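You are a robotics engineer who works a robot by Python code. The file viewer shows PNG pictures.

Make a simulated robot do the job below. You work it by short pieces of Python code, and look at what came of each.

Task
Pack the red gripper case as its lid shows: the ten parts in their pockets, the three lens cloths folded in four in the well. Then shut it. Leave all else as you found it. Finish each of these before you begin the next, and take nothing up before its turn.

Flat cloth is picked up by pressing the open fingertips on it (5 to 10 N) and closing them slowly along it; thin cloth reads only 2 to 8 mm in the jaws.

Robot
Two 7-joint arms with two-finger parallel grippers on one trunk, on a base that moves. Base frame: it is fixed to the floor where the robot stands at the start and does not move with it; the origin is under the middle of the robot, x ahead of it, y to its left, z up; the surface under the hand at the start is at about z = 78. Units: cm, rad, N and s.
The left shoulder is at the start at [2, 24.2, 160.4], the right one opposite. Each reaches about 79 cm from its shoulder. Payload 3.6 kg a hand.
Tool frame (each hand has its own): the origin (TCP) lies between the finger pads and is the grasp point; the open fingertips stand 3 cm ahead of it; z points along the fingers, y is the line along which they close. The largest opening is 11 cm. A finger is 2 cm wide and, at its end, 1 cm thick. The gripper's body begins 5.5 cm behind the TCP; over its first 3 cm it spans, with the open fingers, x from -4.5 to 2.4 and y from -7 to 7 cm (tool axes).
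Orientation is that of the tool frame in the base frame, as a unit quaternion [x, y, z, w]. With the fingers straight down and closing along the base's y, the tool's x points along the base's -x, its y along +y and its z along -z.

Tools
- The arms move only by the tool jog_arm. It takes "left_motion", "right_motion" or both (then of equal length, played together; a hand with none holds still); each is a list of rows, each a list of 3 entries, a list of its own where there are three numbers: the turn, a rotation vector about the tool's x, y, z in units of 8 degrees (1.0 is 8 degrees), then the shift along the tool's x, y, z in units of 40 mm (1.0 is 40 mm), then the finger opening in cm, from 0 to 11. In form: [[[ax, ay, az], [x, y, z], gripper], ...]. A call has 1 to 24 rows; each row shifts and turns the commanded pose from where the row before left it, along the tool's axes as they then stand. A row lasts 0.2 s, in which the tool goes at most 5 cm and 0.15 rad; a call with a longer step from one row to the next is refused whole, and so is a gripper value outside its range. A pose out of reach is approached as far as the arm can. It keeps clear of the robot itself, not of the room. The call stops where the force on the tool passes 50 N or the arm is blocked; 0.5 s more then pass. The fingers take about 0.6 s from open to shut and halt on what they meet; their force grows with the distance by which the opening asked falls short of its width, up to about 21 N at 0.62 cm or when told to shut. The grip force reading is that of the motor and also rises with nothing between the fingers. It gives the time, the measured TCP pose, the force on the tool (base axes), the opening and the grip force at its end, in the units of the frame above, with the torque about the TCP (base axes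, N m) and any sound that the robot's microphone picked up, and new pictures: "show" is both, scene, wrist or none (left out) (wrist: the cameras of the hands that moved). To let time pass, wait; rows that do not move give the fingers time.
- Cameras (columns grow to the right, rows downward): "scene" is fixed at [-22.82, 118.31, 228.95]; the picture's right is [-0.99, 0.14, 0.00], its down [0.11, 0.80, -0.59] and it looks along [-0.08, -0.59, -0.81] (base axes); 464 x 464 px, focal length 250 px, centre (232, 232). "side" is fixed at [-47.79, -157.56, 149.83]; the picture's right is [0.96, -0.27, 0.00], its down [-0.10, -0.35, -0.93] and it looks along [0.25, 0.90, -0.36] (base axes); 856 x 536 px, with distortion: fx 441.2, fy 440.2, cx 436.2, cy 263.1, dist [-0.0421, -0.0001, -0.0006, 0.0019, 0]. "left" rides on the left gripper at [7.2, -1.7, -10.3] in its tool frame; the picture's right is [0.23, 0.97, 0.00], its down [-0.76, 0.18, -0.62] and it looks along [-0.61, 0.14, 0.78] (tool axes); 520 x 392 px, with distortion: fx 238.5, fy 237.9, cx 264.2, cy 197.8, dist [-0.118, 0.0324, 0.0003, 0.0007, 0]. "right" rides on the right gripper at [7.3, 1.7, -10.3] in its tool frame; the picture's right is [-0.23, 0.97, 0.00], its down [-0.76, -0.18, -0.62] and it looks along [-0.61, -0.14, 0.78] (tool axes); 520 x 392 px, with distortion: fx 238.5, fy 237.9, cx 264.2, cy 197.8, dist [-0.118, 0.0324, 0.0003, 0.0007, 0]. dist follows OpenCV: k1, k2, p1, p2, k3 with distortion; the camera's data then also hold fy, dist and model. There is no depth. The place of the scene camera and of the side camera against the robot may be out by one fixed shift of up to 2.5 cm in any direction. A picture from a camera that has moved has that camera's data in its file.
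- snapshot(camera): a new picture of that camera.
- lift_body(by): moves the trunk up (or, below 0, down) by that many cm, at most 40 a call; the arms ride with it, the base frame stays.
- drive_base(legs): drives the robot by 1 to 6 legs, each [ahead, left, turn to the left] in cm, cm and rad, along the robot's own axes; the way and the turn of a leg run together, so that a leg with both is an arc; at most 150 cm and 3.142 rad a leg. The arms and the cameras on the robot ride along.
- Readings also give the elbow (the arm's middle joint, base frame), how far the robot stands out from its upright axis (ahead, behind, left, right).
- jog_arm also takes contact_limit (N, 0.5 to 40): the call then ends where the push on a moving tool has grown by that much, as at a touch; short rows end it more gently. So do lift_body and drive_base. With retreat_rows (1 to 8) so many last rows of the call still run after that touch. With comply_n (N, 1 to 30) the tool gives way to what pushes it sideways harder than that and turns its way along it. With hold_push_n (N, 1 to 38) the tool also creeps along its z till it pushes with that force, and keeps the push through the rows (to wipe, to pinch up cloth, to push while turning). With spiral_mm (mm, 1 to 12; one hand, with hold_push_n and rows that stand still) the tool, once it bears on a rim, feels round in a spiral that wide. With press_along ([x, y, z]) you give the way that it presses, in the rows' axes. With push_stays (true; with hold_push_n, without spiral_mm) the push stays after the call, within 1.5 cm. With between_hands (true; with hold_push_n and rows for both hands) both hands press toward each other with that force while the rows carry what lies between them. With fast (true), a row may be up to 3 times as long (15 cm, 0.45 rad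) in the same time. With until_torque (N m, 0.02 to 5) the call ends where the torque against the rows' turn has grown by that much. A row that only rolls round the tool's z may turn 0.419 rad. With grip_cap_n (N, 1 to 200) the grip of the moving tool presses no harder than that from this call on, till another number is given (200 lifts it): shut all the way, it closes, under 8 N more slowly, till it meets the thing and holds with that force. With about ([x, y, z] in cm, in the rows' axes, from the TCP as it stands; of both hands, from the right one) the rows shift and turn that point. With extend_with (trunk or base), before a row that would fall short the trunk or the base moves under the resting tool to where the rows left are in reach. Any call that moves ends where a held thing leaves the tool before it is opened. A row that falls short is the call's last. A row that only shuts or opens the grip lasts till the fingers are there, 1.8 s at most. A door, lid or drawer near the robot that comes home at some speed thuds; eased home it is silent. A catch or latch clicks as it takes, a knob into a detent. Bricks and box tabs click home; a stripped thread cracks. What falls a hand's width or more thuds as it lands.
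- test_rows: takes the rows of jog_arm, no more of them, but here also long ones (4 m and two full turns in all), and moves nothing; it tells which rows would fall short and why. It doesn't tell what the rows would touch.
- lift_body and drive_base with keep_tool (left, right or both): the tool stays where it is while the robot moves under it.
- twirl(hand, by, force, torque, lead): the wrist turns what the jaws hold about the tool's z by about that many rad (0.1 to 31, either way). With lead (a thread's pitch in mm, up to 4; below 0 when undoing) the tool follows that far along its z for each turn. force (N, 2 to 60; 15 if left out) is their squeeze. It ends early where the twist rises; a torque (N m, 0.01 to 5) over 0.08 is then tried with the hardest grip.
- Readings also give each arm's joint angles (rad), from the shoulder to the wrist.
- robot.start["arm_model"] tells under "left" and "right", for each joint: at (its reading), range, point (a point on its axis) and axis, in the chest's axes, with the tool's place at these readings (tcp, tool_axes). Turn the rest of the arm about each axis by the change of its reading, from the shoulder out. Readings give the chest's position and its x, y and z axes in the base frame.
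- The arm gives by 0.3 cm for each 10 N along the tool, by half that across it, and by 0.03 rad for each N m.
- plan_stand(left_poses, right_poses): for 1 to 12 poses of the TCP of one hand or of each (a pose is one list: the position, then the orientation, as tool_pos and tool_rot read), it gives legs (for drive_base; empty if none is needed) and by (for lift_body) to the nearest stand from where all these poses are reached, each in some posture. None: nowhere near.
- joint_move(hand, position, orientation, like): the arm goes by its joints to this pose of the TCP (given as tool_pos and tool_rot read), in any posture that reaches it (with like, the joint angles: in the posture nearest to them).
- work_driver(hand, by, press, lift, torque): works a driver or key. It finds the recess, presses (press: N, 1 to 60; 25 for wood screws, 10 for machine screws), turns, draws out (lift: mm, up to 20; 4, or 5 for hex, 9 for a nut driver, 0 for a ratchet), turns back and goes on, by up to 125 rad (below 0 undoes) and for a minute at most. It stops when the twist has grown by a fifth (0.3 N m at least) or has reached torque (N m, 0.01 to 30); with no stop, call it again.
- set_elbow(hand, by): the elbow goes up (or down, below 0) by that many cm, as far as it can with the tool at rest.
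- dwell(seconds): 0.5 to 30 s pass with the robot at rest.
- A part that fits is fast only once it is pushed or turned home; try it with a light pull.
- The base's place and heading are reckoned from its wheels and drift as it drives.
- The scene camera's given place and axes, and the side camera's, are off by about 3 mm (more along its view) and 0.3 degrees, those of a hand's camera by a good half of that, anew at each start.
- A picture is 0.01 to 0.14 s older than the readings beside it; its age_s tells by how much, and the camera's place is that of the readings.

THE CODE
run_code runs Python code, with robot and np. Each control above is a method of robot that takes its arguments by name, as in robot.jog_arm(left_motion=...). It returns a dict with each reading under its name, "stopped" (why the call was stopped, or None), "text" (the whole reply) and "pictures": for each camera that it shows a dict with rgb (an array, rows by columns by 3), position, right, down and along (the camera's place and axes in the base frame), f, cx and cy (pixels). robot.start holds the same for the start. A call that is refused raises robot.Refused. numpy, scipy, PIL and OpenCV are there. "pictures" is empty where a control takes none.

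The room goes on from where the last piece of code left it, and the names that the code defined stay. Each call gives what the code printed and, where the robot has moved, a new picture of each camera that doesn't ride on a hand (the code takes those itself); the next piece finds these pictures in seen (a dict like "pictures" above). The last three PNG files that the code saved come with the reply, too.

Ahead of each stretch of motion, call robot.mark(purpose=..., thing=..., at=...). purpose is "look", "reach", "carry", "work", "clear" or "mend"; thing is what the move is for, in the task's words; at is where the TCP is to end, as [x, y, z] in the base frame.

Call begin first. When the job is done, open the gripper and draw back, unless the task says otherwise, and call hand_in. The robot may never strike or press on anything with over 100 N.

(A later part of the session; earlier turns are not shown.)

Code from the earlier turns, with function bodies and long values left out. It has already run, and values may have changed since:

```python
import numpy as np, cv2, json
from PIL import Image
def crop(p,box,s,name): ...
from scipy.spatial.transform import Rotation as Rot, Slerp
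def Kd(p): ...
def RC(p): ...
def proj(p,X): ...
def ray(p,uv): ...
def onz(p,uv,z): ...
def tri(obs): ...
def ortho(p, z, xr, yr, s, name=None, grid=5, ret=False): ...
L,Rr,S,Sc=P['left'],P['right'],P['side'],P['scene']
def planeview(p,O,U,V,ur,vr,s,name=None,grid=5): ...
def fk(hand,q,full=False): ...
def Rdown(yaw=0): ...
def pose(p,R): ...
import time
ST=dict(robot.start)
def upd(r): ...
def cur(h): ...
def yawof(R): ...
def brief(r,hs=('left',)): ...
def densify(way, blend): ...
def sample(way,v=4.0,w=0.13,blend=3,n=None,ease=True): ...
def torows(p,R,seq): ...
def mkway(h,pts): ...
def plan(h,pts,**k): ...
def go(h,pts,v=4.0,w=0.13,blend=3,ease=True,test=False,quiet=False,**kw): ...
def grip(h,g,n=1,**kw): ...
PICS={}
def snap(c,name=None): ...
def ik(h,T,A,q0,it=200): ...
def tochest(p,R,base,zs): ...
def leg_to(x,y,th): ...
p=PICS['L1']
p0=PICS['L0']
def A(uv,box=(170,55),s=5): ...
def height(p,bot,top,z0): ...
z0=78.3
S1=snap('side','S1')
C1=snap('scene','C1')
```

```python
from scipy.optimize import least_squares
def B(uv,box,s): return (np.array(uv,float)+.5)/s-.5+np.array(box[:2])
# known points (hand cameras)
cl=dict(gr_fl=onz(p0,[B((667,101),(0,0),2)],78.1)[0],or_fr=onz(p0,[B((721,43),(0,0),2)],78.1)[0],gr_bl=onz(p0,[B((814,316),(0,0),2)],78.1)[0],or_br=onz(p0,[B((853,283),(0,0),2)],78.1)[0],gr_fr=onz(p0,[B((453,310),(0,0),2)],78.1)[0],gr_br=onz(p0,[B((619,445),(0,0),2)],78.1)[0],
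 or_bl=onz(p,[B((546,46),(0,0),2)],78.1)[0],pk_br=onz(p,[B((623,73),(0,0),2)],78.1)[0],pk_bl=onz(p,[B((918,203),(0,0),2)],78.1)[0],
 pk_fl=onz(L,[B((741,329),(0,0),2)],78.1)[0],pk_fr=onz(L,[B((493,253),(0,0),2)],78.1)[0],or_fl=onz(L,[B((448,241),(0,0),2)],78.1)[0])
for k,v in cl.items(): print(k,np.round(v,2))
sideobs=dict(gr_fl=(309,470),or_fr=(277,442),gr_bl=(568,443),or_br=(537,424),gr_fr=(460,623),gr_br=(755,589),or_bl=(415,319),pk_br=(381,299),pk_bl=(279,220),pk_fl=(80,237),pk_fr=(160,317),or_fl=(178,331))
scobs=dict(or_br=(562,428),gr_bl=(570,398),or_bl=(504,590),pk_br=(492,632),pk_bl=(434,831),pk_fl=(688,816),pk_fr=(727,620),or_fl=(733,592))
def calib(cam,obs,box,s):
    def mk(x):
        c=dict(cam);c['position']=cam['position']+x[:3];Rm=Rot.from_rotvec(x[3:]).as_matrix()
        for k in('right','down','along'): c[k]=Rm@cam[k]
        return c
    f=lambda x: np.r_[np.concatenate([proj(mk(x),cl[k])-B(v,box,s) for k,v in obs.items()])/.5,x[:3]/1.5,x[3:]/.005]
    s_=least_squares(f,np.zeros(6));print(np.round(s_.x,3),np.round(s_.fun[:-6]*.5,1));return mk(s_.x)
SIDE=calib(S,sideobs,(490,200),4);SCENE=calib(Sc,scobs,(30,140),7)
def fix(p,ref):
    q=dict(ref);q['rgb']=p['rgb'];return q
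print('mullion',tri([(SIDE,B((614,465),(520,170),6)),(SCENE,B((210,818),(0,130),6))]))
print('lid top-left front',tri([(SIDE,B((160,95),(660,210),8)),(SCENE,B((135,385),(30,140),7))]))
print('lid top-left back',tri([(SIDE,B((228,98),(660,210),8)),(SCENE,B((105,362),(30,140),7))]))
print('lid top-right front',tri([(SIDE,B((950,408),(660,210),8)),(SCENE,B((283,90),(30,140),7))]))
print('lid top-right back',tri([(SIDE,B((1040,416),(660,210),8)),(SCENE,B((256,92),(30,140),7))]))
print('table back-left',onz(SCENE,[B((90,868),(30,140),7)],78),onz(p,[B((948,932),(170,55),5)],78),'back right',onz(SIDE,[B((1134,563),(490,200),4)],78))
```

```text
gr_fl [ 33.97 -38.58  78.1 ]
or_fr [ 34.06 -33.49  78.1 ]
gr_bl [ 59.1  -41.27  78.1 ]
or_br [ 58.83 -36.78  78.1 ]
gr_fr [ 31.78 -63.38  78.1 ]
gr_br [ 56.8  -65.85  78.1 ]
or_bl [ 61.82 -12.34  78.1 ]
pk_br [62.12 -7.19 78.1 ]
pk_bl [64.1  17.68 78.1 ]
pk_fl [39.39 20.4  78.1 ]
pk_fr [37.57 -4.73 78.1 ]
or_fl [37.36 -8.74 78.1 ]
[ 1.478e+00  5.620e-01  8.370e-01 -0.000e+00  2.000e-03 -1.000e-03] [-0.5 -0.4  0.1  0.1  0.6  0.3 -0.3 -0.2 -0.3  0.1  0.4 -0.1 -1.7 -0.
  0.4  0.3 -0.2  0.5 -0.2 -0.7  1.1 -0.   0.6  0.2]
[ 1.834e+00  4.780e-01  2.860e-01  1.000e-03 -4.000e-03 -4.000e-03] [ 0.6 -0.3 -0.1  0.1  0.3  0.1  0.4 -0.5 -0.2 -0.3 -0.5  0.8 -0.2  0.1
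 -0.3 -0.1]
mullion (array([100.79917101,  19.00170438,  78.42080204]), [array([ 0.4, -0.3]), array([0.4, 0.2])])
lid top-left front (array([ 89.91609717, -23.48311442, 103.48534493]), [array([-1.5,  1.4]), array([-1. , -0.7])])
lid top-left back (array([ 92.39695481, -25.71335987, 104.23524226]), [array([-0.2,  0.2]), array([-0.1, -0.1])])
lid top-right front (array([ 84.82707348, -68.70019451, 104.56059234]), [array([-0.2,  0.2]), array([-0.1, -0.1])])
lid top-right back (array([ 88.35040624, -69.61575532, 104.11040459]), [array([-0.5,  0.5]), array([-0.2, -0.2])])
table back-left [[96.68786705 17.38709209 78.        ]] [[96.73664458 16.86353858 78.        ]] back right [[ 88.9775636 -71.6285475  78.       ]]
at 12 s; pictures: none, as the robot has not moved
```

```python
robot.mark(purpose='reach',thing='sensor',at=[69,-12,93])
r=upd(robot.lift_body(by=-20,keep_tool='left'));brief(r)
if not r['stopped']:
    r=upd(robot.lift_body(by=-10));brief(r)
print(ST['chest position'],ST['robot x, y, heading'])
p2=snap('left','L2')
def tool_pts(p,X): 
    t,R=p['tool'];return t+np.asarray(X,float)@R.T
def draw(p,polys,box,s,name,col=(255,0,0),closed=True):
    x0,y0,x1,y1=box
    o=cv2.resize(np.ascontiguousarray(p['rgb'][y0:y1,x0:x1]),None,fx=s,fy=s,interpolation=cv2.INTER_CUBIC)
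    for X in polys:
        uv=((proj(p,X)-[x0,y0]+.5)*s-.5)
        cv2.polylines(o,[np.round(uv*16).astype(np.int32)],closed,col,1,cv2.LINE_AA,4)
    Image.fromarray(o).save(name)
w=ST['left_width']
draw(p2,[tool_pts(p2,[(1,s*w/2,3),(-1,s*w/2,3),(-1,s*w/2,-3),(1,s*w/2,-3)]) for s in(1,-1)],(0,0,520,300),2.6,'a.png')
```

```text
t=15.9 stop=None | left p=[ 68.95 -11.91 103.13] yaw=0.1 z=[-0.002  0.002 -1.   ] F=[0.2, 0.0, -0.1] w=10.98 g=0.1 el=[70.99, -6.61, 150.48] q=[-0.46  2.05 -0.85  2.2   0.81 -0.3   2.36] ['stops so far: 1']
t=17.7 stop=None | left p=[ 68.95 -11.91  93.08] yaw=-0.0 z=[-0.002  0.    -1.   ] F=[0.1, 0.0, -0.5] w=10.98 g=0.0 el=[70.6, -3.0, 139.6] q=[-0.08  1.96 -1.11  2.22  1.01 -0.43  2.11] ['stops so far: 1']
[20.06, -22.74, 130.47] [19.22, -20.79, -1.115]
at 18 s; pictures: scene, side, a.png
```

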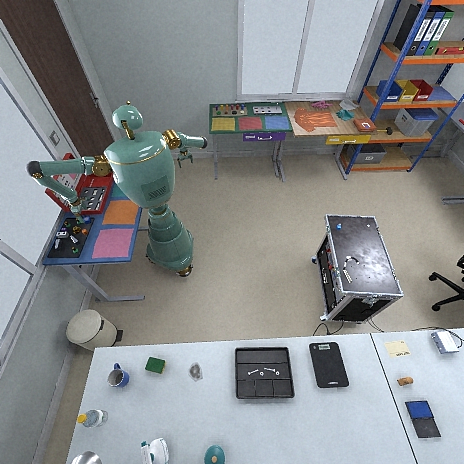

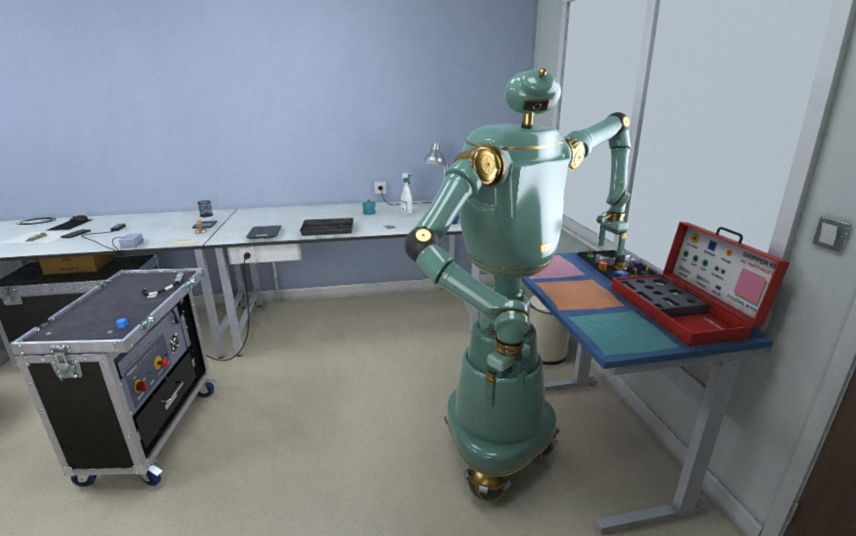

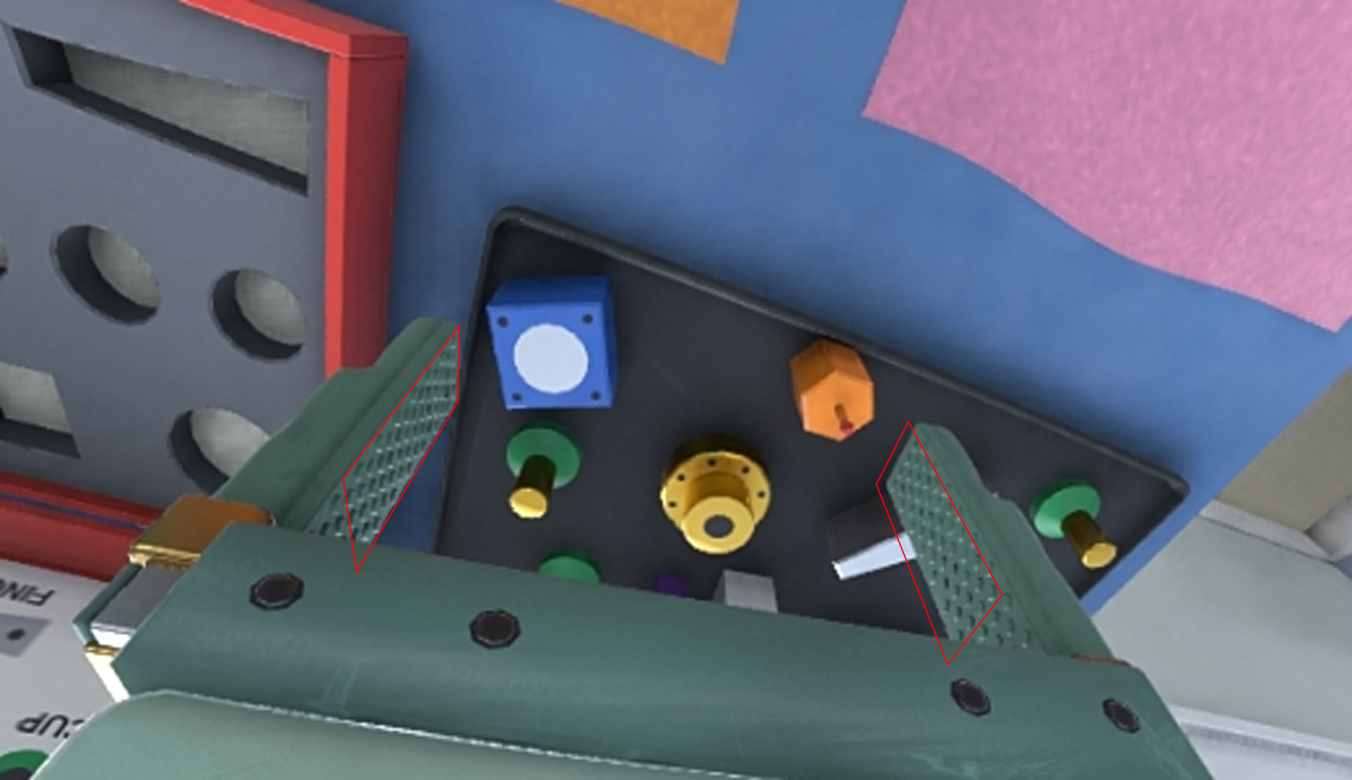

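```python
print(ST['chest axes'])
crop(p2,(130,105,200,185),12,'a.png')
crop(p2,(325,150,395,230),12,'b.png')
crop(p2,(175,95,250,210),9,'c.png')
t,R=p2['tool'];print(R.T@(p2['position']-t),RC(p2)@R)
for n in('L0','L1'):
    t,R=PICS[n]['tool'];print(R.T@(PICS[n]['position']-t))
```

```text
[[0.4405, -0.8956, -0.0623], [0.8973, 0.4414, -0.0001], [0.0276, -0.0559, 0.9981]]
[  7.20074562  -1.63       -10.36561925] [[ 0.22819963  0.97361342 -0.00135356]
 [-0.76107039  0.17751551 -0.62390713]
 [-0.60720408  0.14340553  0.78149732]]
[  7.26793391  -1.62921567 -10.38902272]
[  7.21428793  -1.61882858 -10.34558571]
at 18 s; pictures: a.png, b.png, c.png
```

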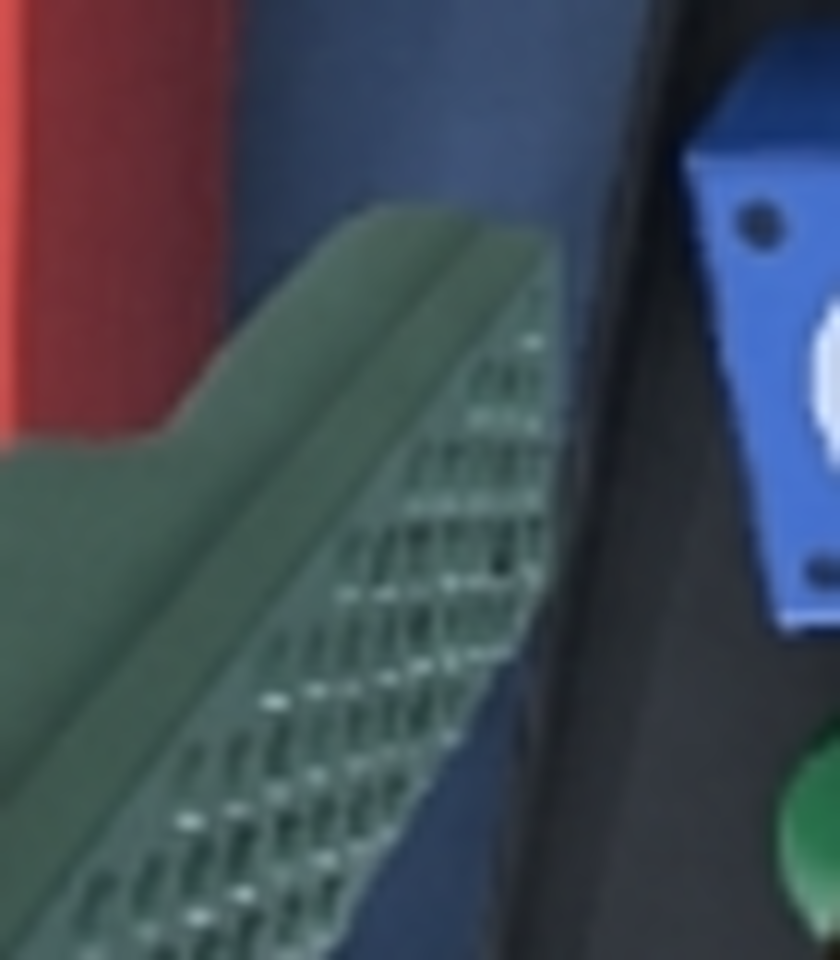

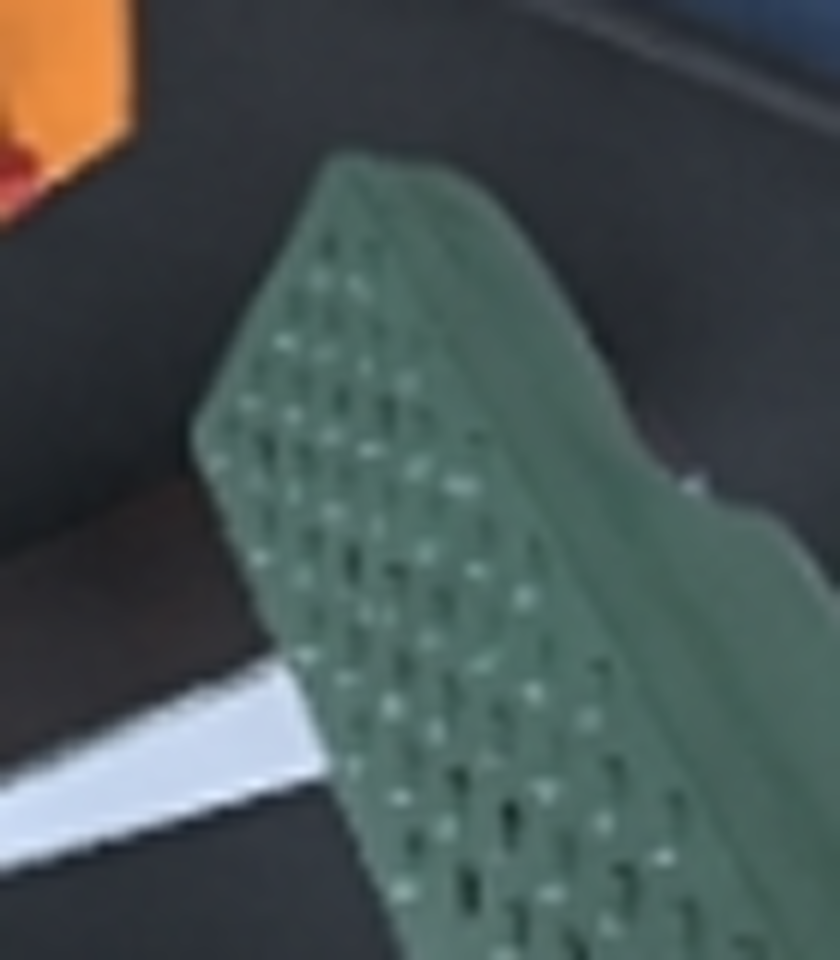

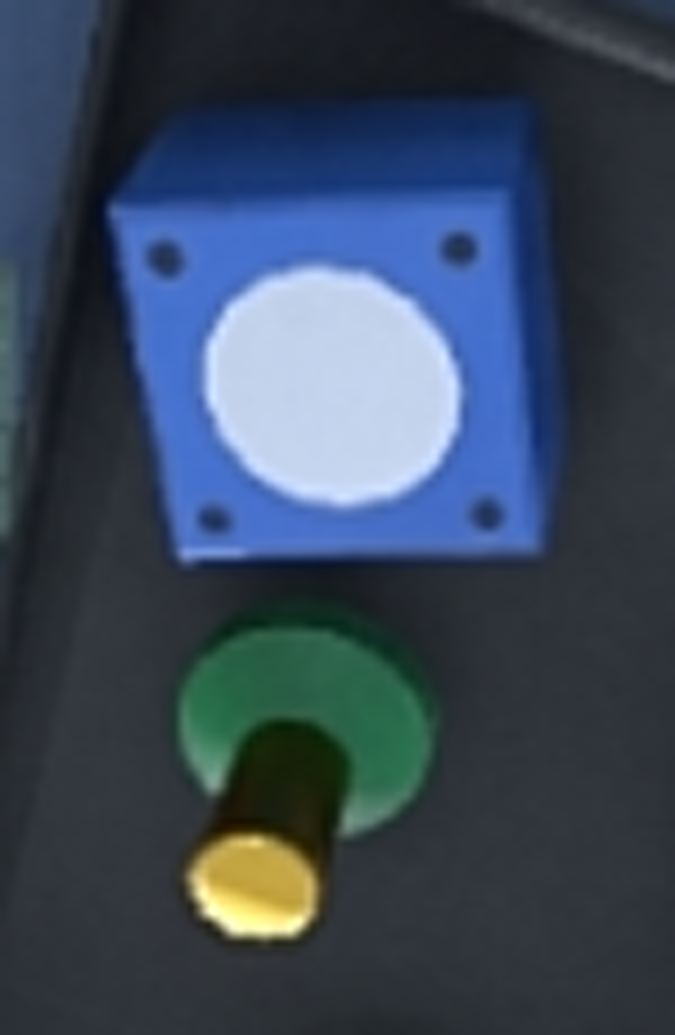

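```python
def intool(p,uv,z):
    t,R=p['tool'];v=ray(p,uv)@R;o=R.T@(p['position']-t);return o+v*((z-o[2])/v[:,2])[:,None]
print(np.round(intool(p2,[B((563,232),(130,105),12),B((552,600),(130,105),12),B((338,145),(325,150),12),B((188,435),(325,150),12)],3),2))
from scipy.ndimage import map_coordinates, gaussian_filter
def samp(poly,step,closed=True,trim=0.12):
    # returns points, tangents along 3D polygon
    poly=np.asarray(poly,float);P_=[];T_=[]
    n=len(poly)
    for i in range(n if closed else n-1):
        a,b=poly[i],poly[(i+1)%n];P_+= [a+(b-a)*t for t in step[i]];T_+=[b-a]*len(step[i])
    return np.array(P_),np.array(T_)
def steps(poly,d=0.2,closed=True,trim=0.15):
    poly=np.asarray(poly,float);n=len(poly);out=[]
    for i in range(n if closed else n-1):
        l=np.linalg.norm(poly[(i+1)%n]-poly[i])
        out.append([.5] if l<0.6 else list(np.linspace(trim/l,1-trim/l,max(2,int(l/d)))))
    return out
def handmask(p,w=None):
    # True where the view is not covered by the own gripper
    m=np.ones((392,520),np.uint8)
    if 'tool' not in p: return m
    w=p['w'] if w is None else w
    cv2.fillPoly(m,[np.array([(0,262),(25,232),(88,197),(442,251),(480,305),(520,350),(520,392),(0,392)],np.int32)],0)
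    for s in(1,-1):
        for (za,zb,th) in((3.15,0.5,1.15),(0.9,-4.5,1.8),(-4,-5.6,2.3)):
            c=tool_pts(p,[(x,s*y+0.1,z) for x in(-1.15,1.2) for y in(w/2-.1,w/2+th) for z in(za,zb)])
            cv2.fillConvexPoly(m,cv2.convexHull(np.round(proj(p,c)).astype(np.int32)),0)
    return m
def edgefit(views,model,x0,prior=None,rng=(5,3,2,1.5),thr=4,verbose=True,masks=None):
    # model(x,k)-> list of (poly,closed)
    x=np.array(x0,float);sts=[[steps(c[0],closed=c[1]) for c in model(x,k)] for k in range(len(views))]
    ims=[gaussian_filter(v['rgb'].astype(float),(.6,.6,0)) for v in views]
    if masks is None: masks=[handmask(v) for v in views]
    def pts(x,k):
        a=[samp(c[0],s,c[1]) for c,s in zip(model(x,k),sts[k])]
        return np.concatenate([i[0] for i in a]),np.concatenate([i[1] for i in a])
    for r in rng:
        data=[]
        for k,v in enumerate(views):
            X,T=pts(x,k);uv=proj(v,X);t=proj(v,X+T/np.linalg.norm(T,axis=1,keepdims=True)*.01)-uv
            t/=np.linalg.norm(t,axis=1,keepdims=True);n=np.c_[-t[:,1],t[:,0]]
            s=np.arange(-r-.5,r+.51,.25);q=uv[:,None]+n[:,None]*s[None,:,None]
            I=np.stack([map_coordinates(ims[k][...,c],[q[...,1],q[...,0]],order=3 if False else 1,mode='nearest') for c in range(3)],-1)
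            g=np.linalg.norm(I[:,4:]-I[:,:-4],axis=-1);ss=s[2:-2]
            g=gaussian_filter(g,(0,1.2));gw=g*np.exp(-.5*(ss/(r*1.0))**2)
            loc=(g[:,1:-1]>=g[:,:-2])&(g[:,1:-1]>=g[:,2:]);j=np.argmax(gw[:,1:-1]*loc,1)+1;i=np.arange(len(j))
            a,b,c=g[i,j-1],g[i,j],g[i,j+1];off=ss[j]+.25*np.clip(.5*(a-c)/np.minimum(a-2*b+c,-1e-6),-.5,.5)
            H,W=masks[k].shape;ins=(uv[:,0]>3)&(uv[:,0]<W-4)&(uv[:,1]>3)&(uv[:,1]<H-4)
            ok=ins&(b>thr)&loc[i,j-1]&(masks[k][np.clip(uv[:,1].round().astype(int),0,H-1),np.clip(uv[:,0].round().astype(int),0,W-1)]>0)
            data.append((ok,uv+n*off[:,None],n))
        def f(x):
            e=[((proj(v,pts(x,k)[0])-data[k][1])*data[k][2]).sum(1)[data[k][0]] for k,v in enumerate(views)]
            return np.concatenate(e+[prior(x) if prior else np.zeros(0)])
        sol=least_squares(f,x,loss='soft_l1',f_scale=.3 if r<=2 else 1.);x=sol.x
    n=sum(d[0].sum() for d in data);e=sol.fun[:n]
    if verbose: print('fit',np.round(x,2),'n',n,'med',round(float(np.median(np.abs(e))),2),'in',round(float(np.mean(np.abs(e)<.7)),2))
    return x
def place2(poly,x,y,a,z):
    c,s=np.cos(np.radians(a)),np.sin(np.radians(a));poly=np.asarray(poly,float)
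    return np.c_[x+c*poly[:,0]-s*poly[:,1],y+s*poly[:,0]+c*poly[:,1],np.full(len(poly),z)]
def rect(a,b): return np.array([(a/2,b/2),(-a/2,b/2),(-a/2,-b/2),(a/2,-b/2)])
def circ(d,n=32,ph=0): t=np.arange(n)*2*np.pi/n+ph;return np.c_[np.cos(t),np.sin(t)]*d/2
def hexa(af): return circ(af/np.cos(np.pi/6),6)
def trap(l,a,b): return np.array([(a/2,l/2),(-a/2,l/2),(-b/2,-l/2),(b/2,-l/2)])  # wide end at +y
def prism(poly,x,y,a,z0,z1,cam,bottom=True):
    T=place2(poly,x,y,a,z1);Bt=place2(poly,x,y,a,z0);out=[(T,True)]
    n=len(T)
    if bottom:
        for i in range(n):
            e=T[(i+1)%n]-T[i];nr=np.array([e[1],-e[0],0])/np.linalg.norm(e)
            if nr@(cam-T[i])>1.5: out.append((np.array([Bt[i],Bt[(i+1)%n]]),False))
    return out
p1=PICS['L1']
for v in(p1,p2):
    m=lambda x,k: prism(rect(x[3],x[3]),x[0],x[1],x[2],78.3,x[4],v['position'])
    xs=edgefit([v],m,[72.5,-16.4,14,4.2,81.3])
draw(p2,[c[0] for c in m(xs,0)],(175,95,250,170),10,'a.png')
for n in('L1','L2'):
    print(np.round(onz(PICS[n],{'L1':B([(546,46),(623,73),(918,203)],(0,0),2),'L2':B([(724,65),(862,115),(1338,332)],(0,0),2.6)}[n],78.1),2))
```

```text
[[ 1.07 -5.47  3.  ]
 [-1.02 -5.49  3.  ]
 [ 1.06  5.74  3.  ]
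 [-0.93  5.74  3.  ]]
fit [ 72.52 -16.46  14.34   4.23  81.59] n 107 med 0.09 in 1.0
fit [ 72.46 -16.33  14.16   4.22  81.56] n 121 med 0.11 in 0.98
[[ 61.82 -12.34  78.1 ]
 [ 62.12  -7.19  78.1 ]
 [ 64.1   17.68  78.1 ]]
[[ 61.8  -12.21  78.1 ]
 [ 62.1   -7.01  78.1 ]
 [ 64.03  17.85  78.1 ]]
at 18 s; pictures: a.png
```

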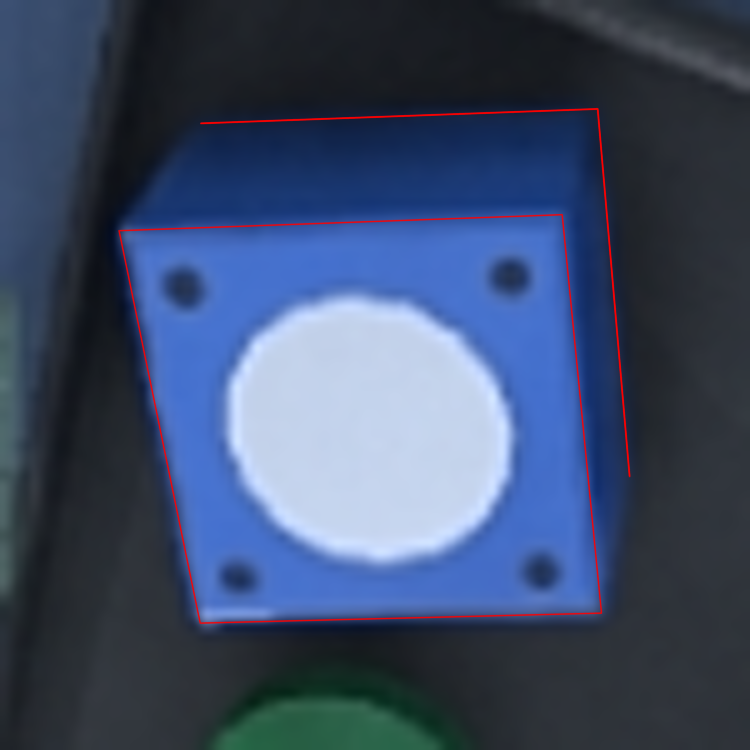

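```python
CO={'left':np.array([-0.04,-0.13,0.]),'right':np.zeros(3)}
def snap(c,name=None):
    p=robot.snapshot(camera=c)['pictures'][c]
    if c in('left','right'):
        p['tool']=cur(c);p['w']=ST[c+'_width'];p['pos0']=p['position'].copy();p['position']=p['pos0']+p['tool'][1]@CO[c];p['q']=ST[c+'_joint angles']
    elif c=='side': p=fix(p,SIDE)
    elif c=='scene': p=fix(p,SCENE)
    if name: PICS[name]=p
    return p
for n in('L0','L1','L2'):
    v=PICS[n]
    if 'pos0' not in v: v['pos0']=v['position'].copy();v['position']=v['pos0']+v['tool'][1]@CO['left']
Z0=78.3;v=p1;cam=v['position'];polys=[];PART={}
def fitp(name,m,x0,views=None,**k):
    x=edgefit(views or [v],m,x0,verbose=False,**k);print(name,np.round(x,2));polys.extend(m(x,0));PART[name]=x;return x
fitp('sensor',lambda x,k: prism(rect(x[3],x[3]),x[0],x[1],x[2],Z0,x[4],cam),[72.5,-16.5,14,4.2,81.5])
fitp('camera',lambda x,k: prism(rect(x[3],x[4]),x[0],x[1],x[2],Z0,x[5],cam),[88,-5,0,6.6,2.9,81.2],rng=(3,2,1.5))
fitp('valve',lambda x,k: prism(rect(x[3],x[4]),x[0],x[1],x[2],Z0,x[5],cam),[87.3,-9.15,-3,2.9,1.9,81.7],rng=(2,2,1.5))
fitp('probe',lambda x,k: prism(hexa(x[3]),x[0],x[1],x[2],Z0,x[4],cam),[71.9,-5.2,28,2.7,81.6],rng=(3,2,1.5))
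fitp('finger1',lambda x,k: prism(trap(x[3],x[4],x[5]),x[0],x[1],x[2],Z0,x[6],cam),[78.1,1.3,42,8,2.6,1.1,81.2],rng=(3,2,1.5))
fitp('finger2',lambda x,k: prism(trap(x[3],x[4],x[5]),x[0],x[1],x[2],Z0,x[6],cam),[89,4.2,184,8,2.6,1.1,81.2],rng=(3,2,1.5))
def arc(d,x,y,z,cam,half=100):
    a0=np.arctan2(cam[1]-y,cam[0]-x);t=a0+np.radians(np.linspace(-half,half,21));return (np.c_[x+d/2*np.cos(t),y+d/2*np.sin(t),np.full(21,z)],False)
cupm=lambda x,k,cam=cam: [(place2(circ(x[2],16),x[0],x[1],0,x[4]),True),arc(x[3],x[0],x[1],Z0+.5,cam,115)]
for n,c in(('cupL',(76.1,10.2)),('cupM',(79.1,-16.8)),('cupB',(86.8,-14.7))): fitp(n,cupm,[*c,1.6,3.3,82.3],rng=(2,2,1.5))
fitp('flange',lambda x,k: [(place2(circ(x[2],24),x[0],x[1],0,x[4]),True),arc(x[3],x[0],x[1],Z0+.8,cam,115)],[79.1,-8.3,3,5,81.3],rng=(2,2,1.5))
def draw(p,polys,box,s,name,col=(255,0,0)):
    x0,y0,x1,y1=box
    o=cv2.resize(np.ascontiguousarray(p['rgb'][y0:y1,x0:x1]),None,fx=s,fy=s,interpolation=cv2.INTER_CUBIC)
    for X,cl_ in polys:
        uv=np.clip((proj(p,X)-[x0,y0]+.5)*s-.5,-1e4,1e4)
        cv2.polylines(o,[np.round(uv*16).astype(np.int32)],cl_,col,1,cv2.LINE_AA,4)
    Image.fromarray(o).save(name)
draw(v,polys,(190,70,410,235),6,'a.png')
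# pockets
PK0={'flange':('c',80.05,-30.1,5.3),'sensor':('r',79.3,-39.35,4.45,4.45),'probe':('h',78.6,-47.5,3.0),'cup1':('c',72.9,-27.55,3.6),'cup2':('c',72.4,-33.05,3.6),'cup3':('c',71.95,-38.35,3.6),'camera':('r',71.3,-45.7,3.1,6.8),'finger1':('t',66.25,-29.15,8.3,2.95,1.45),'finger2':('t',65.4,-39.3,8.3,2.95,1.45),'valve':('r',64.8,-47,2.2,3.3)}
def pshape(t,d): return {'c':lambda:circ(d[0]),'r':lambda:rect(*d),'h':lambda:hexa(d[0]),'t':lambda:trap(*d)}[t]()
PK=PK0
draw(p1,[(place2(pshape(s[0],s[3:]),s[1],s[2],-4.7,82),True) for s in PK.values()],(0,0,200,170),6,'b.png')
```

```text
sensor [ 72.56 -16.59  14.34   4.23  81.59]
camera [87.94 -5.   -1.71  6.65  2.82 81.55]
valve [ 87.48  -9.18 -10.62   3.09   1.84  81.31]
probe [72.07 -5.24 23.94  2.83 81.49]
finger1 [78.06  1.21 40.63  8.09  2.67  1.21 81.41]
finger2 [ 88.82   4.03 186.44   8.11   2.79   1.3   81.37]
cupL [76.17 10.12  1.7   3.48 82.19]
cupM [ 79.13 -16.81   1.64   3.45  82.32]
cupB [ 86.94 -14.73   1.67   3.45  82.24]
flange [79.07 -8.35  3.31  5.26 81.43]
at 18 s; pictures: a.png, b.png
```

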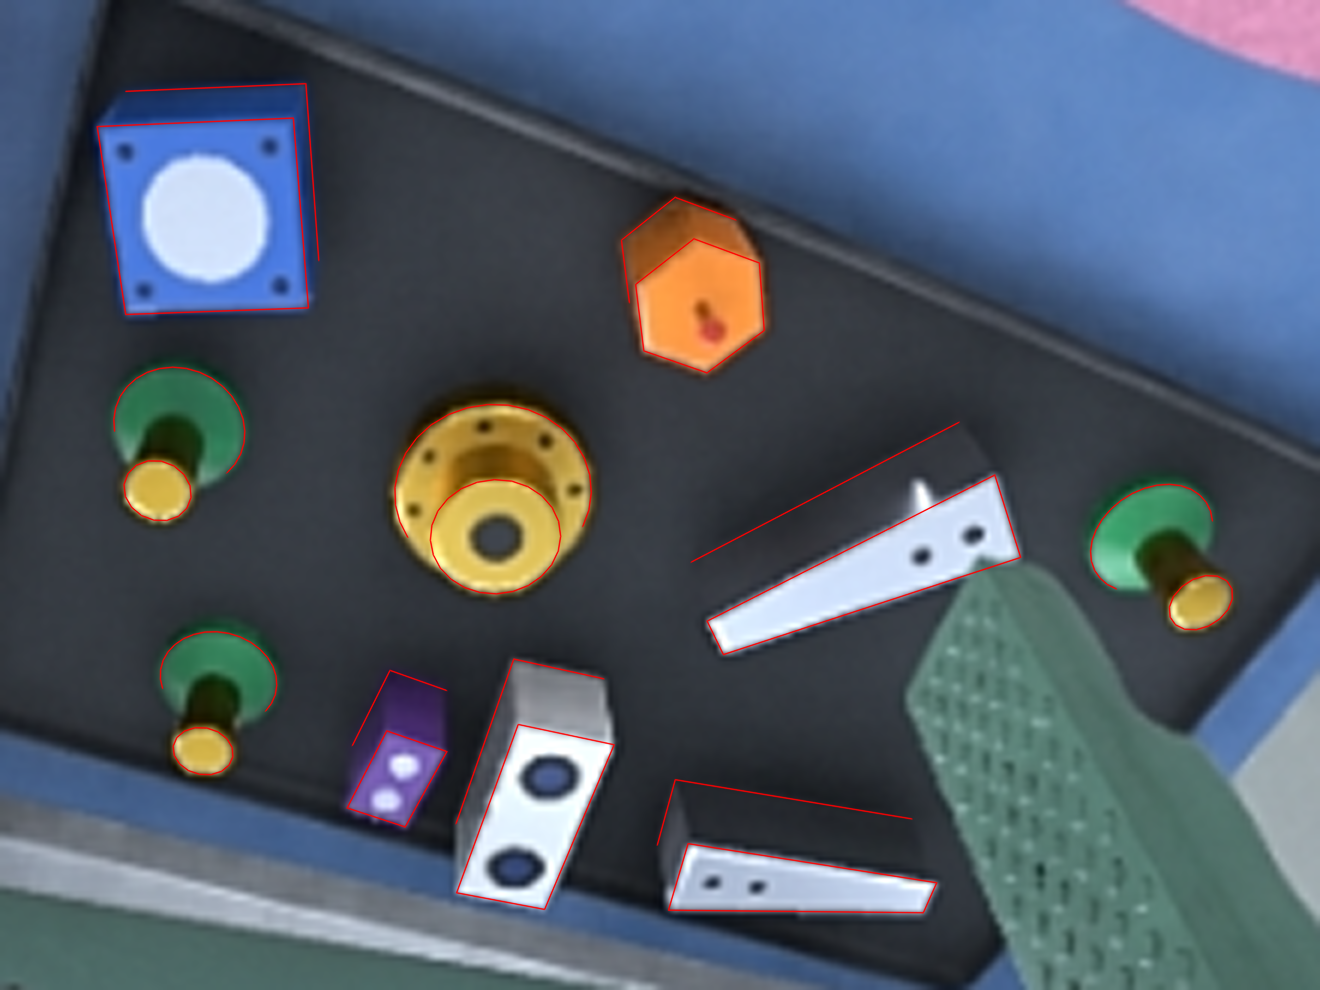

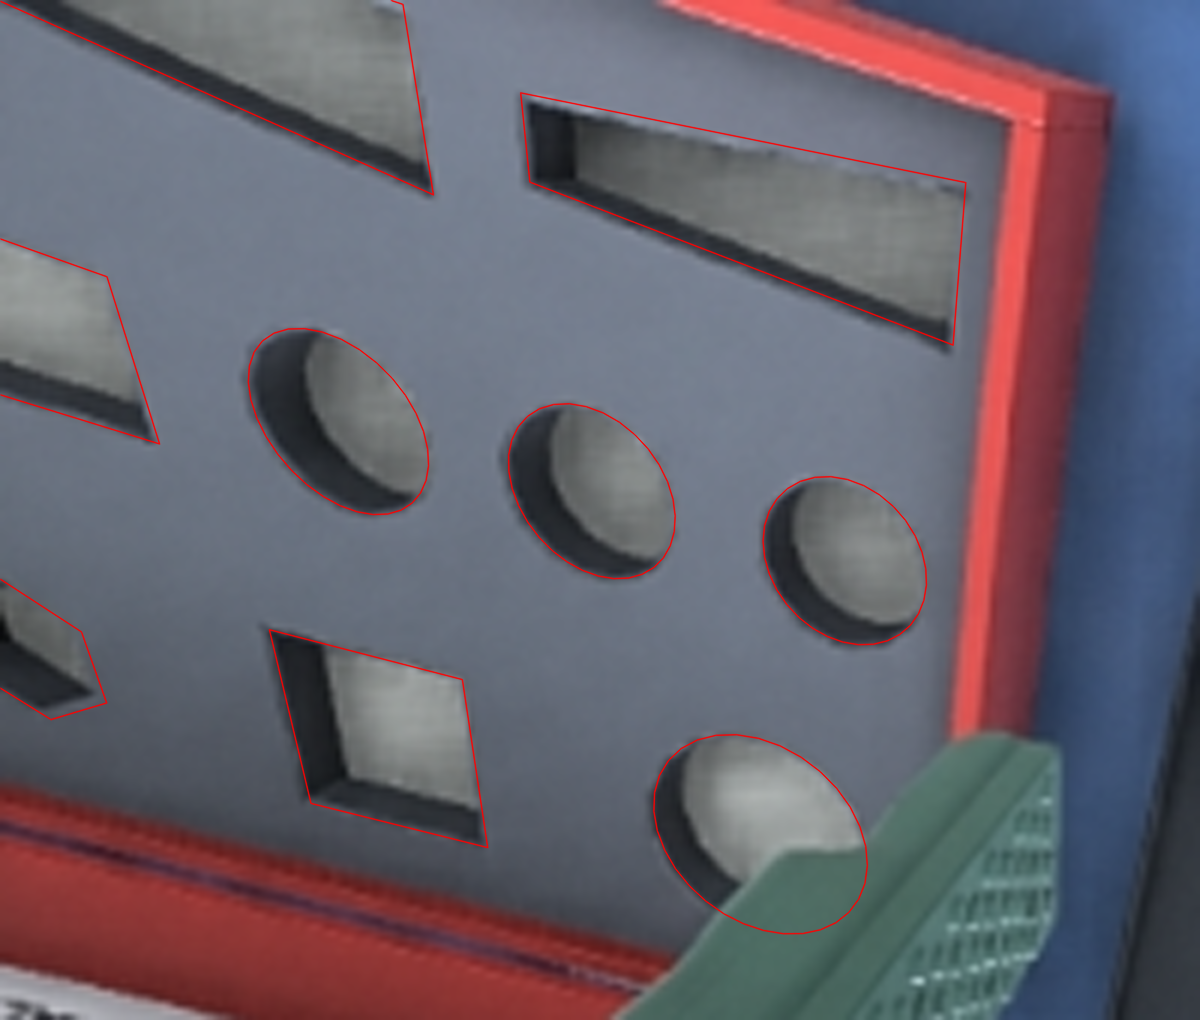

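```python
tgt=np.array([72.5,-16.47,83.2])
robot.mark(purpose='reach',thing='sensor',at=list(tgt))
r=go('left',[(tgt+[0,0,4.5],14.2,6.0),(tgt,)],v=3,blend=2)
v=snap('left','sensor_g0')
m=lambda x,k: prism(rect(4.21,4.21),x[0],x[1],x[2],x[3]-3.2,x[3],v['position'],False)
x=edgefit([v],m,[72.5,-16.47,14.2,81.5],rng=(6,4,2,1.5))
draw(v,prism(rect(4.21,4.21),x[0],x[1],x[2],x[3]-3.2,x[3],v['position']),(100,40,440,280),4,'a.png')
```

```text
t=19.5 stop=None | left p=[ 72.53 -16.42  83.19] yaw=14.2 z=[ 0.001  0.006 -1.   ] F=[-0.1, -0.2, 0.1] w=6.12 g=0.1 el=[71.1, -1.29, 126.79] q=[-0.13  1.54 -0.86  1.84  1.27 -0.7   2.08] ["left joints allow a turn about the tool's z of: [5.061, -0.873]", 'stops so far: 1']
fit [ 72.54 -16.42  13.81  81.72] n 82 med 0.15 in 0.99
at 19 s; pictures: scene, side, a.png
```

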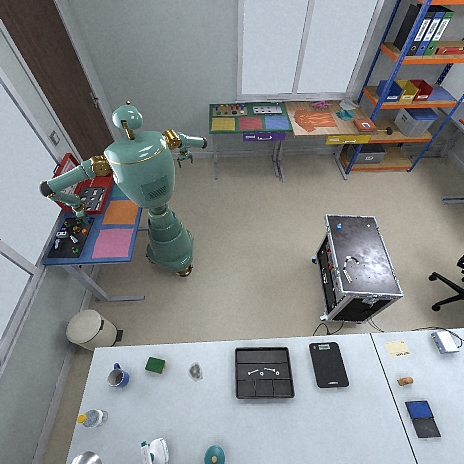

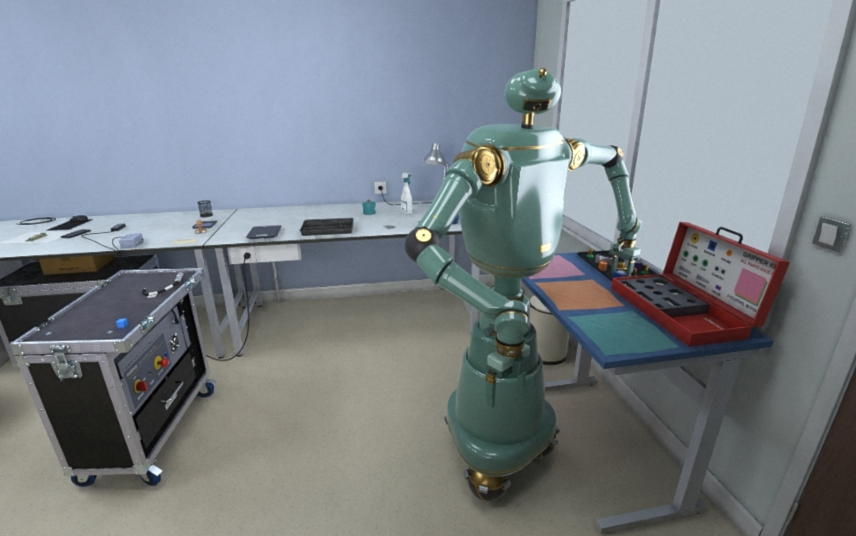

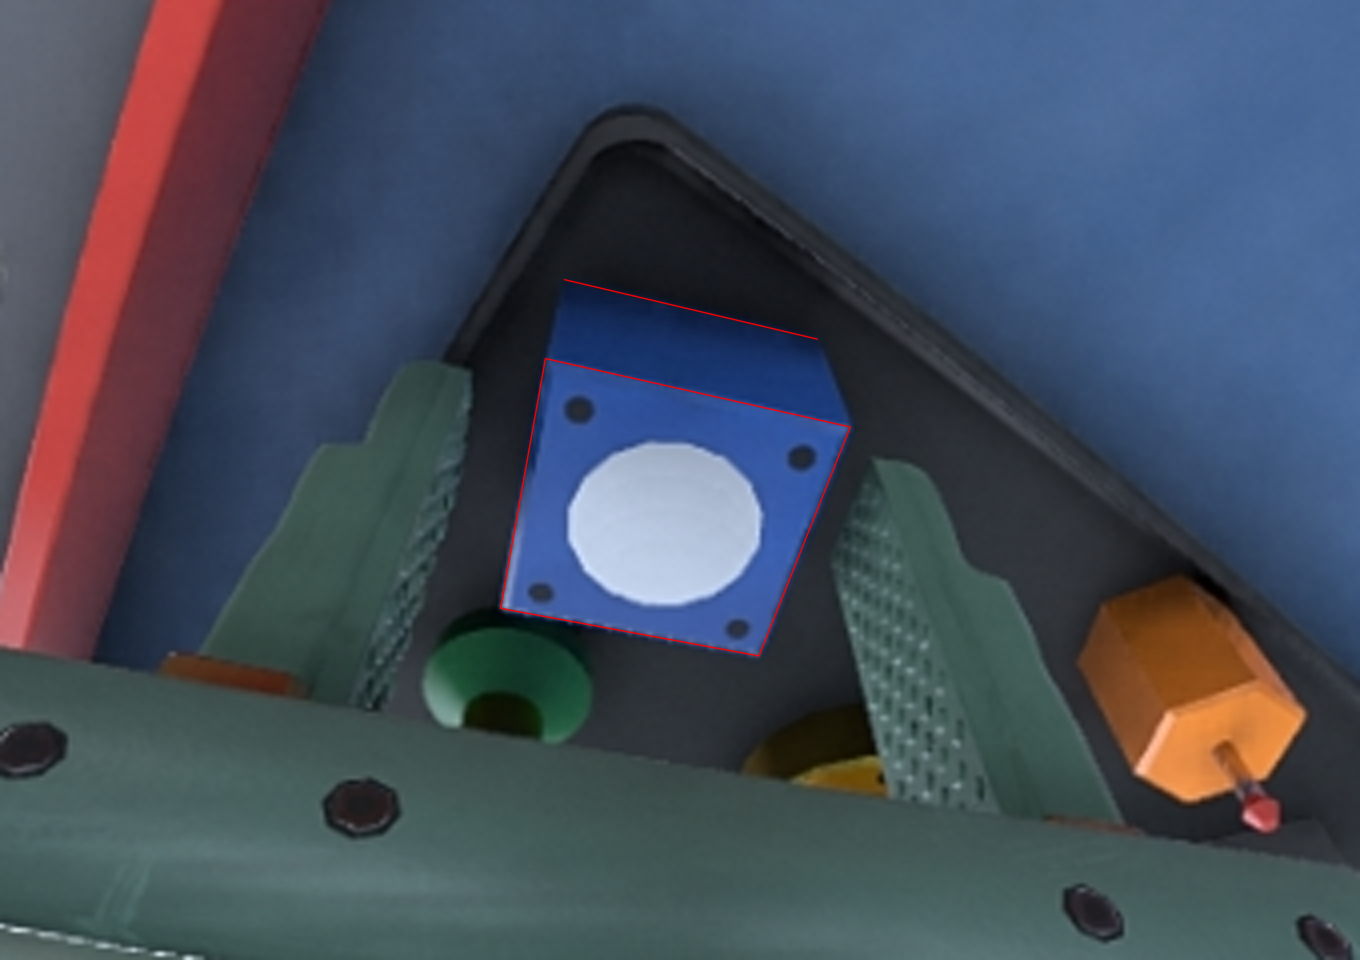

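```python
r=grip('left',3.3)
v=snap('left','sensor_g1');x=edgefit([v],m,x,rng=(4,2,1.5))
t,R=cur('left')
robot.mark(purpose='carry',thing='sensor',at=[79.3,-39.35,85.2])
r=go('left',[(t+[0,0,6.5],),((79.3,-39.35,89.5),-4.7),((79.3,-39.35,87.7),)],blend=[2,2],v=3.5)
v=snap('left','sensor_h')
draw(v,[(place2(pshape(s[0],s[3:]),s[1],s[2],-4.7,82),True) for s in PK.values()],(0,0,520,280),2.7,'a.png')
```

```text
t=20.0 stop=None | left p=[ 72.54 -16.43  83.15] yaw=14.2 z=[ 0.001  0.006 -1.   ] F=[-0.1, -0.1, 0.3] w=4.14 g=17.7 el=[71.1, -1.29, 126.7] q=[-0.13  1.53 -0.86  1.83  1.27 -0.7   2.08] ["left joints allow a turn about the tool's z of: [5.061, -0.873]", 'stops so far: 1']
fit [ 72.53 -16.5   14.1   81.77] n 45 med 0.12 in 1.0
t=22.7 stop=None | left p=[ 79.36 -39.38  87.83] yaw=-4.5 z=[-0.    -0.004 -1.   ] F=[0.1, -0.1, -1.6] w=4.14 g=18.2 el=[69.2, -13.1, 113.7] q=[ 0.53  0.94 -0.64  1.35  1.53 -1.65  1.71] ["left joints allow a turn about the tool's z of: [4.712, -1.222]", 'stops so far: 1']
at 23 s; pictures: scene, side, a.png
```

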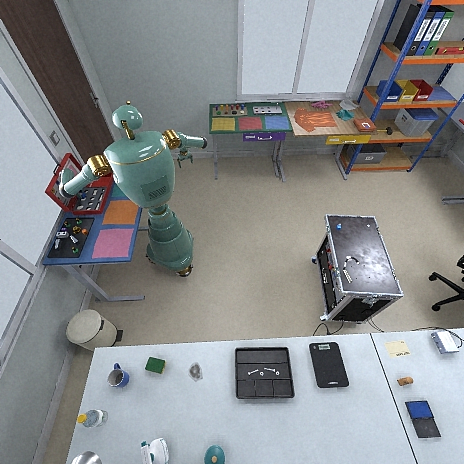

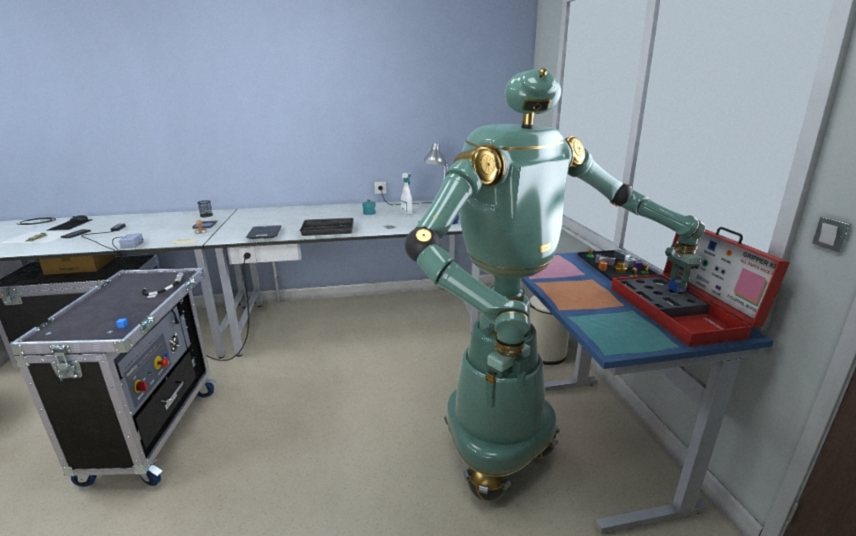

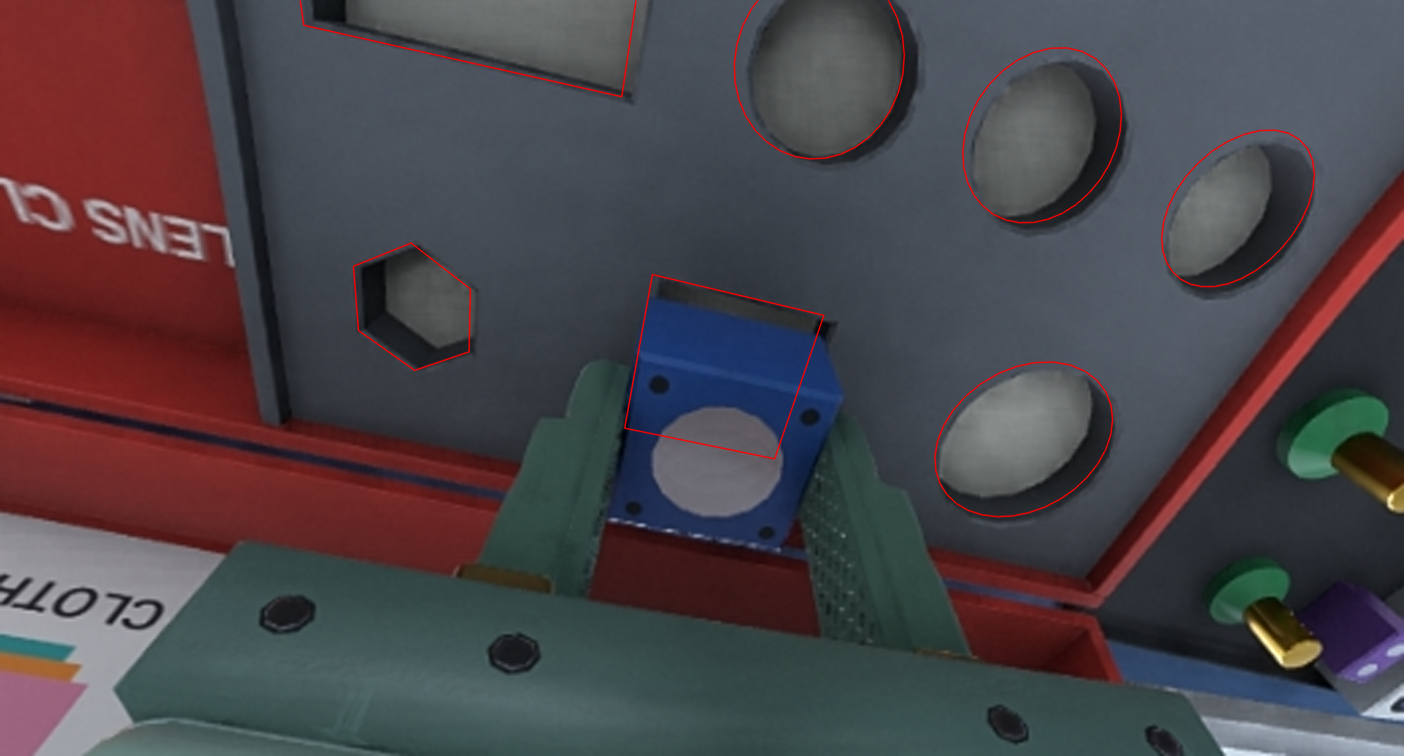

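```python
CASE=np.array([72.0,-38.0,-4.7,82.0])
def tocase(x,y):
    a=np.radians(CASE[2]);d=np.array([x,y])-CASE[:2];return [np.cos(a)*d[0]+np.sin(a)*d[1],-np.sin(a)*d[0]+np.cos(a)*d[1]]
LAY={k:[s[0],*tocase(s[1],s[2]),*s[3:]] for k,s in PK0.items()}
def casept(X,c):
    # X: n x 3 in the case frame (z=0 foam top); c: x,y,yaw,z,rx,ry (deg)
    Rm=Rot.from_euler('xyz',[c[4],c[5],c[2]] if len(c)>4 else [0,0,c[2]],degrees=True).as_matrix()
    return np.asarray(X,float)@Rm.T+[c[0],c[1],c[3]]
def pockets(lay,c,names=None):
    return [(casept(place2(pshape(s[0],s[3:]),s[1],s[2],0,0),c),True) for k,s in lay.items() if names is None or k in names]
def heldmask(v,polys,grow=3):
    m=handmask(v);o=np.zeros_like(m)
    for X in polys: cv2.fillConvexPoly(o,cv2.convexHull(np.round(proj(v,X)).astype(np.int32)),1)
    o=cv2.dilate(o,np.ones((2*grow+1,)*2,np.uint8));return m*(1-o)
def bundle(views,masks,names,c0s):
    idx={};x0=[]
    for k in names: idx[k]=(len(x0),len(LAY[k])-1);x0+=LAY[k][1:]
    nl=len(x0)
    for c in c0s: x0+=list(c)
    x0=np.array(x0)
    lay=lambda x:{k:[LAY[k][0],*x[i:i+n]] for k,(i,n) in idx.items()}
    def prior(x):
        C=x[nl:].reshape(-1,6)
        return np.r_[(x[:nl]-x0[:nl])/3,((C[:,:4]-C[:,:4].mean(0))/[.5,.5,.8,.5]).ravel(),C[:,4:].ravel()/1.]
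    x=edgefit(views,lambda x,k:pockets(lay(x),x[nl+6*k:nl+6*k+6]),x0,prior=prior,masks=masks,rng=(4,2,1.5),verbose=False)
    return lay(x),x[nl:].reshape(-1,6)
v=PICS['sensor_h'];t,R=v['tool']
hm=heldmask(v,[tool_pts(v,[(a,b,c) for a in(-2.1,2.1) for b in(-2.1,2.1) for c in(1.4,4.65)])])
t0=time.time()
names=[k for k in LAY if k!='valve']
lay,C=bundle([PICS['L1'],PICS['L2'],v],[handmask(PICS['L1']),handmask(PICS['L2']),hm],names,[[*CASE,0,0],[*CASE,0,0],[*(CASE+[.1,.15,0,0]),0,0]])
print(time.time()-t0)
for k,s in lay.items(): print(k,np.round(s[1:],2))
print(np.round(C,2))
draw(v,pockets(lay,C[-1]),(0,0,520,280),2.7,'a.png')
```

```text
14.115195751190186
flange [7.35 8.57 5.29]
sensor [ 7.3  -0.66  4.34  4.39]
probe [ 7.37 -8.9   2.9 ]
cup1 [-0.02 10.44  3.52]
cup2 [-0.02  4.96  3.54]
cup3 [-0.01 -0.27  3.58]
camera [-0.01 -7.74  2.95  6.76]
finger1 [-6.38  8.24  8.15  2.91  1.43]
finger2 [-6.44 -1.89  8.29  2.92  1.5 ]
[[ 7.193e+01 -3.791e+01 -5.440e+00  8.215e+01 -2.000e-01 -2.000e-01]
 [ 7.188e+01 -3.782e+01 -5.510e+00  8.201e+01 -2.900e-01 -6.000e-02]
 [ 7.209e+01 -3.774e+01 -5.580e+00  8.205e+01 -1.600e-01 -2.000e-01]]
at 23 s; pictures: a.png
```

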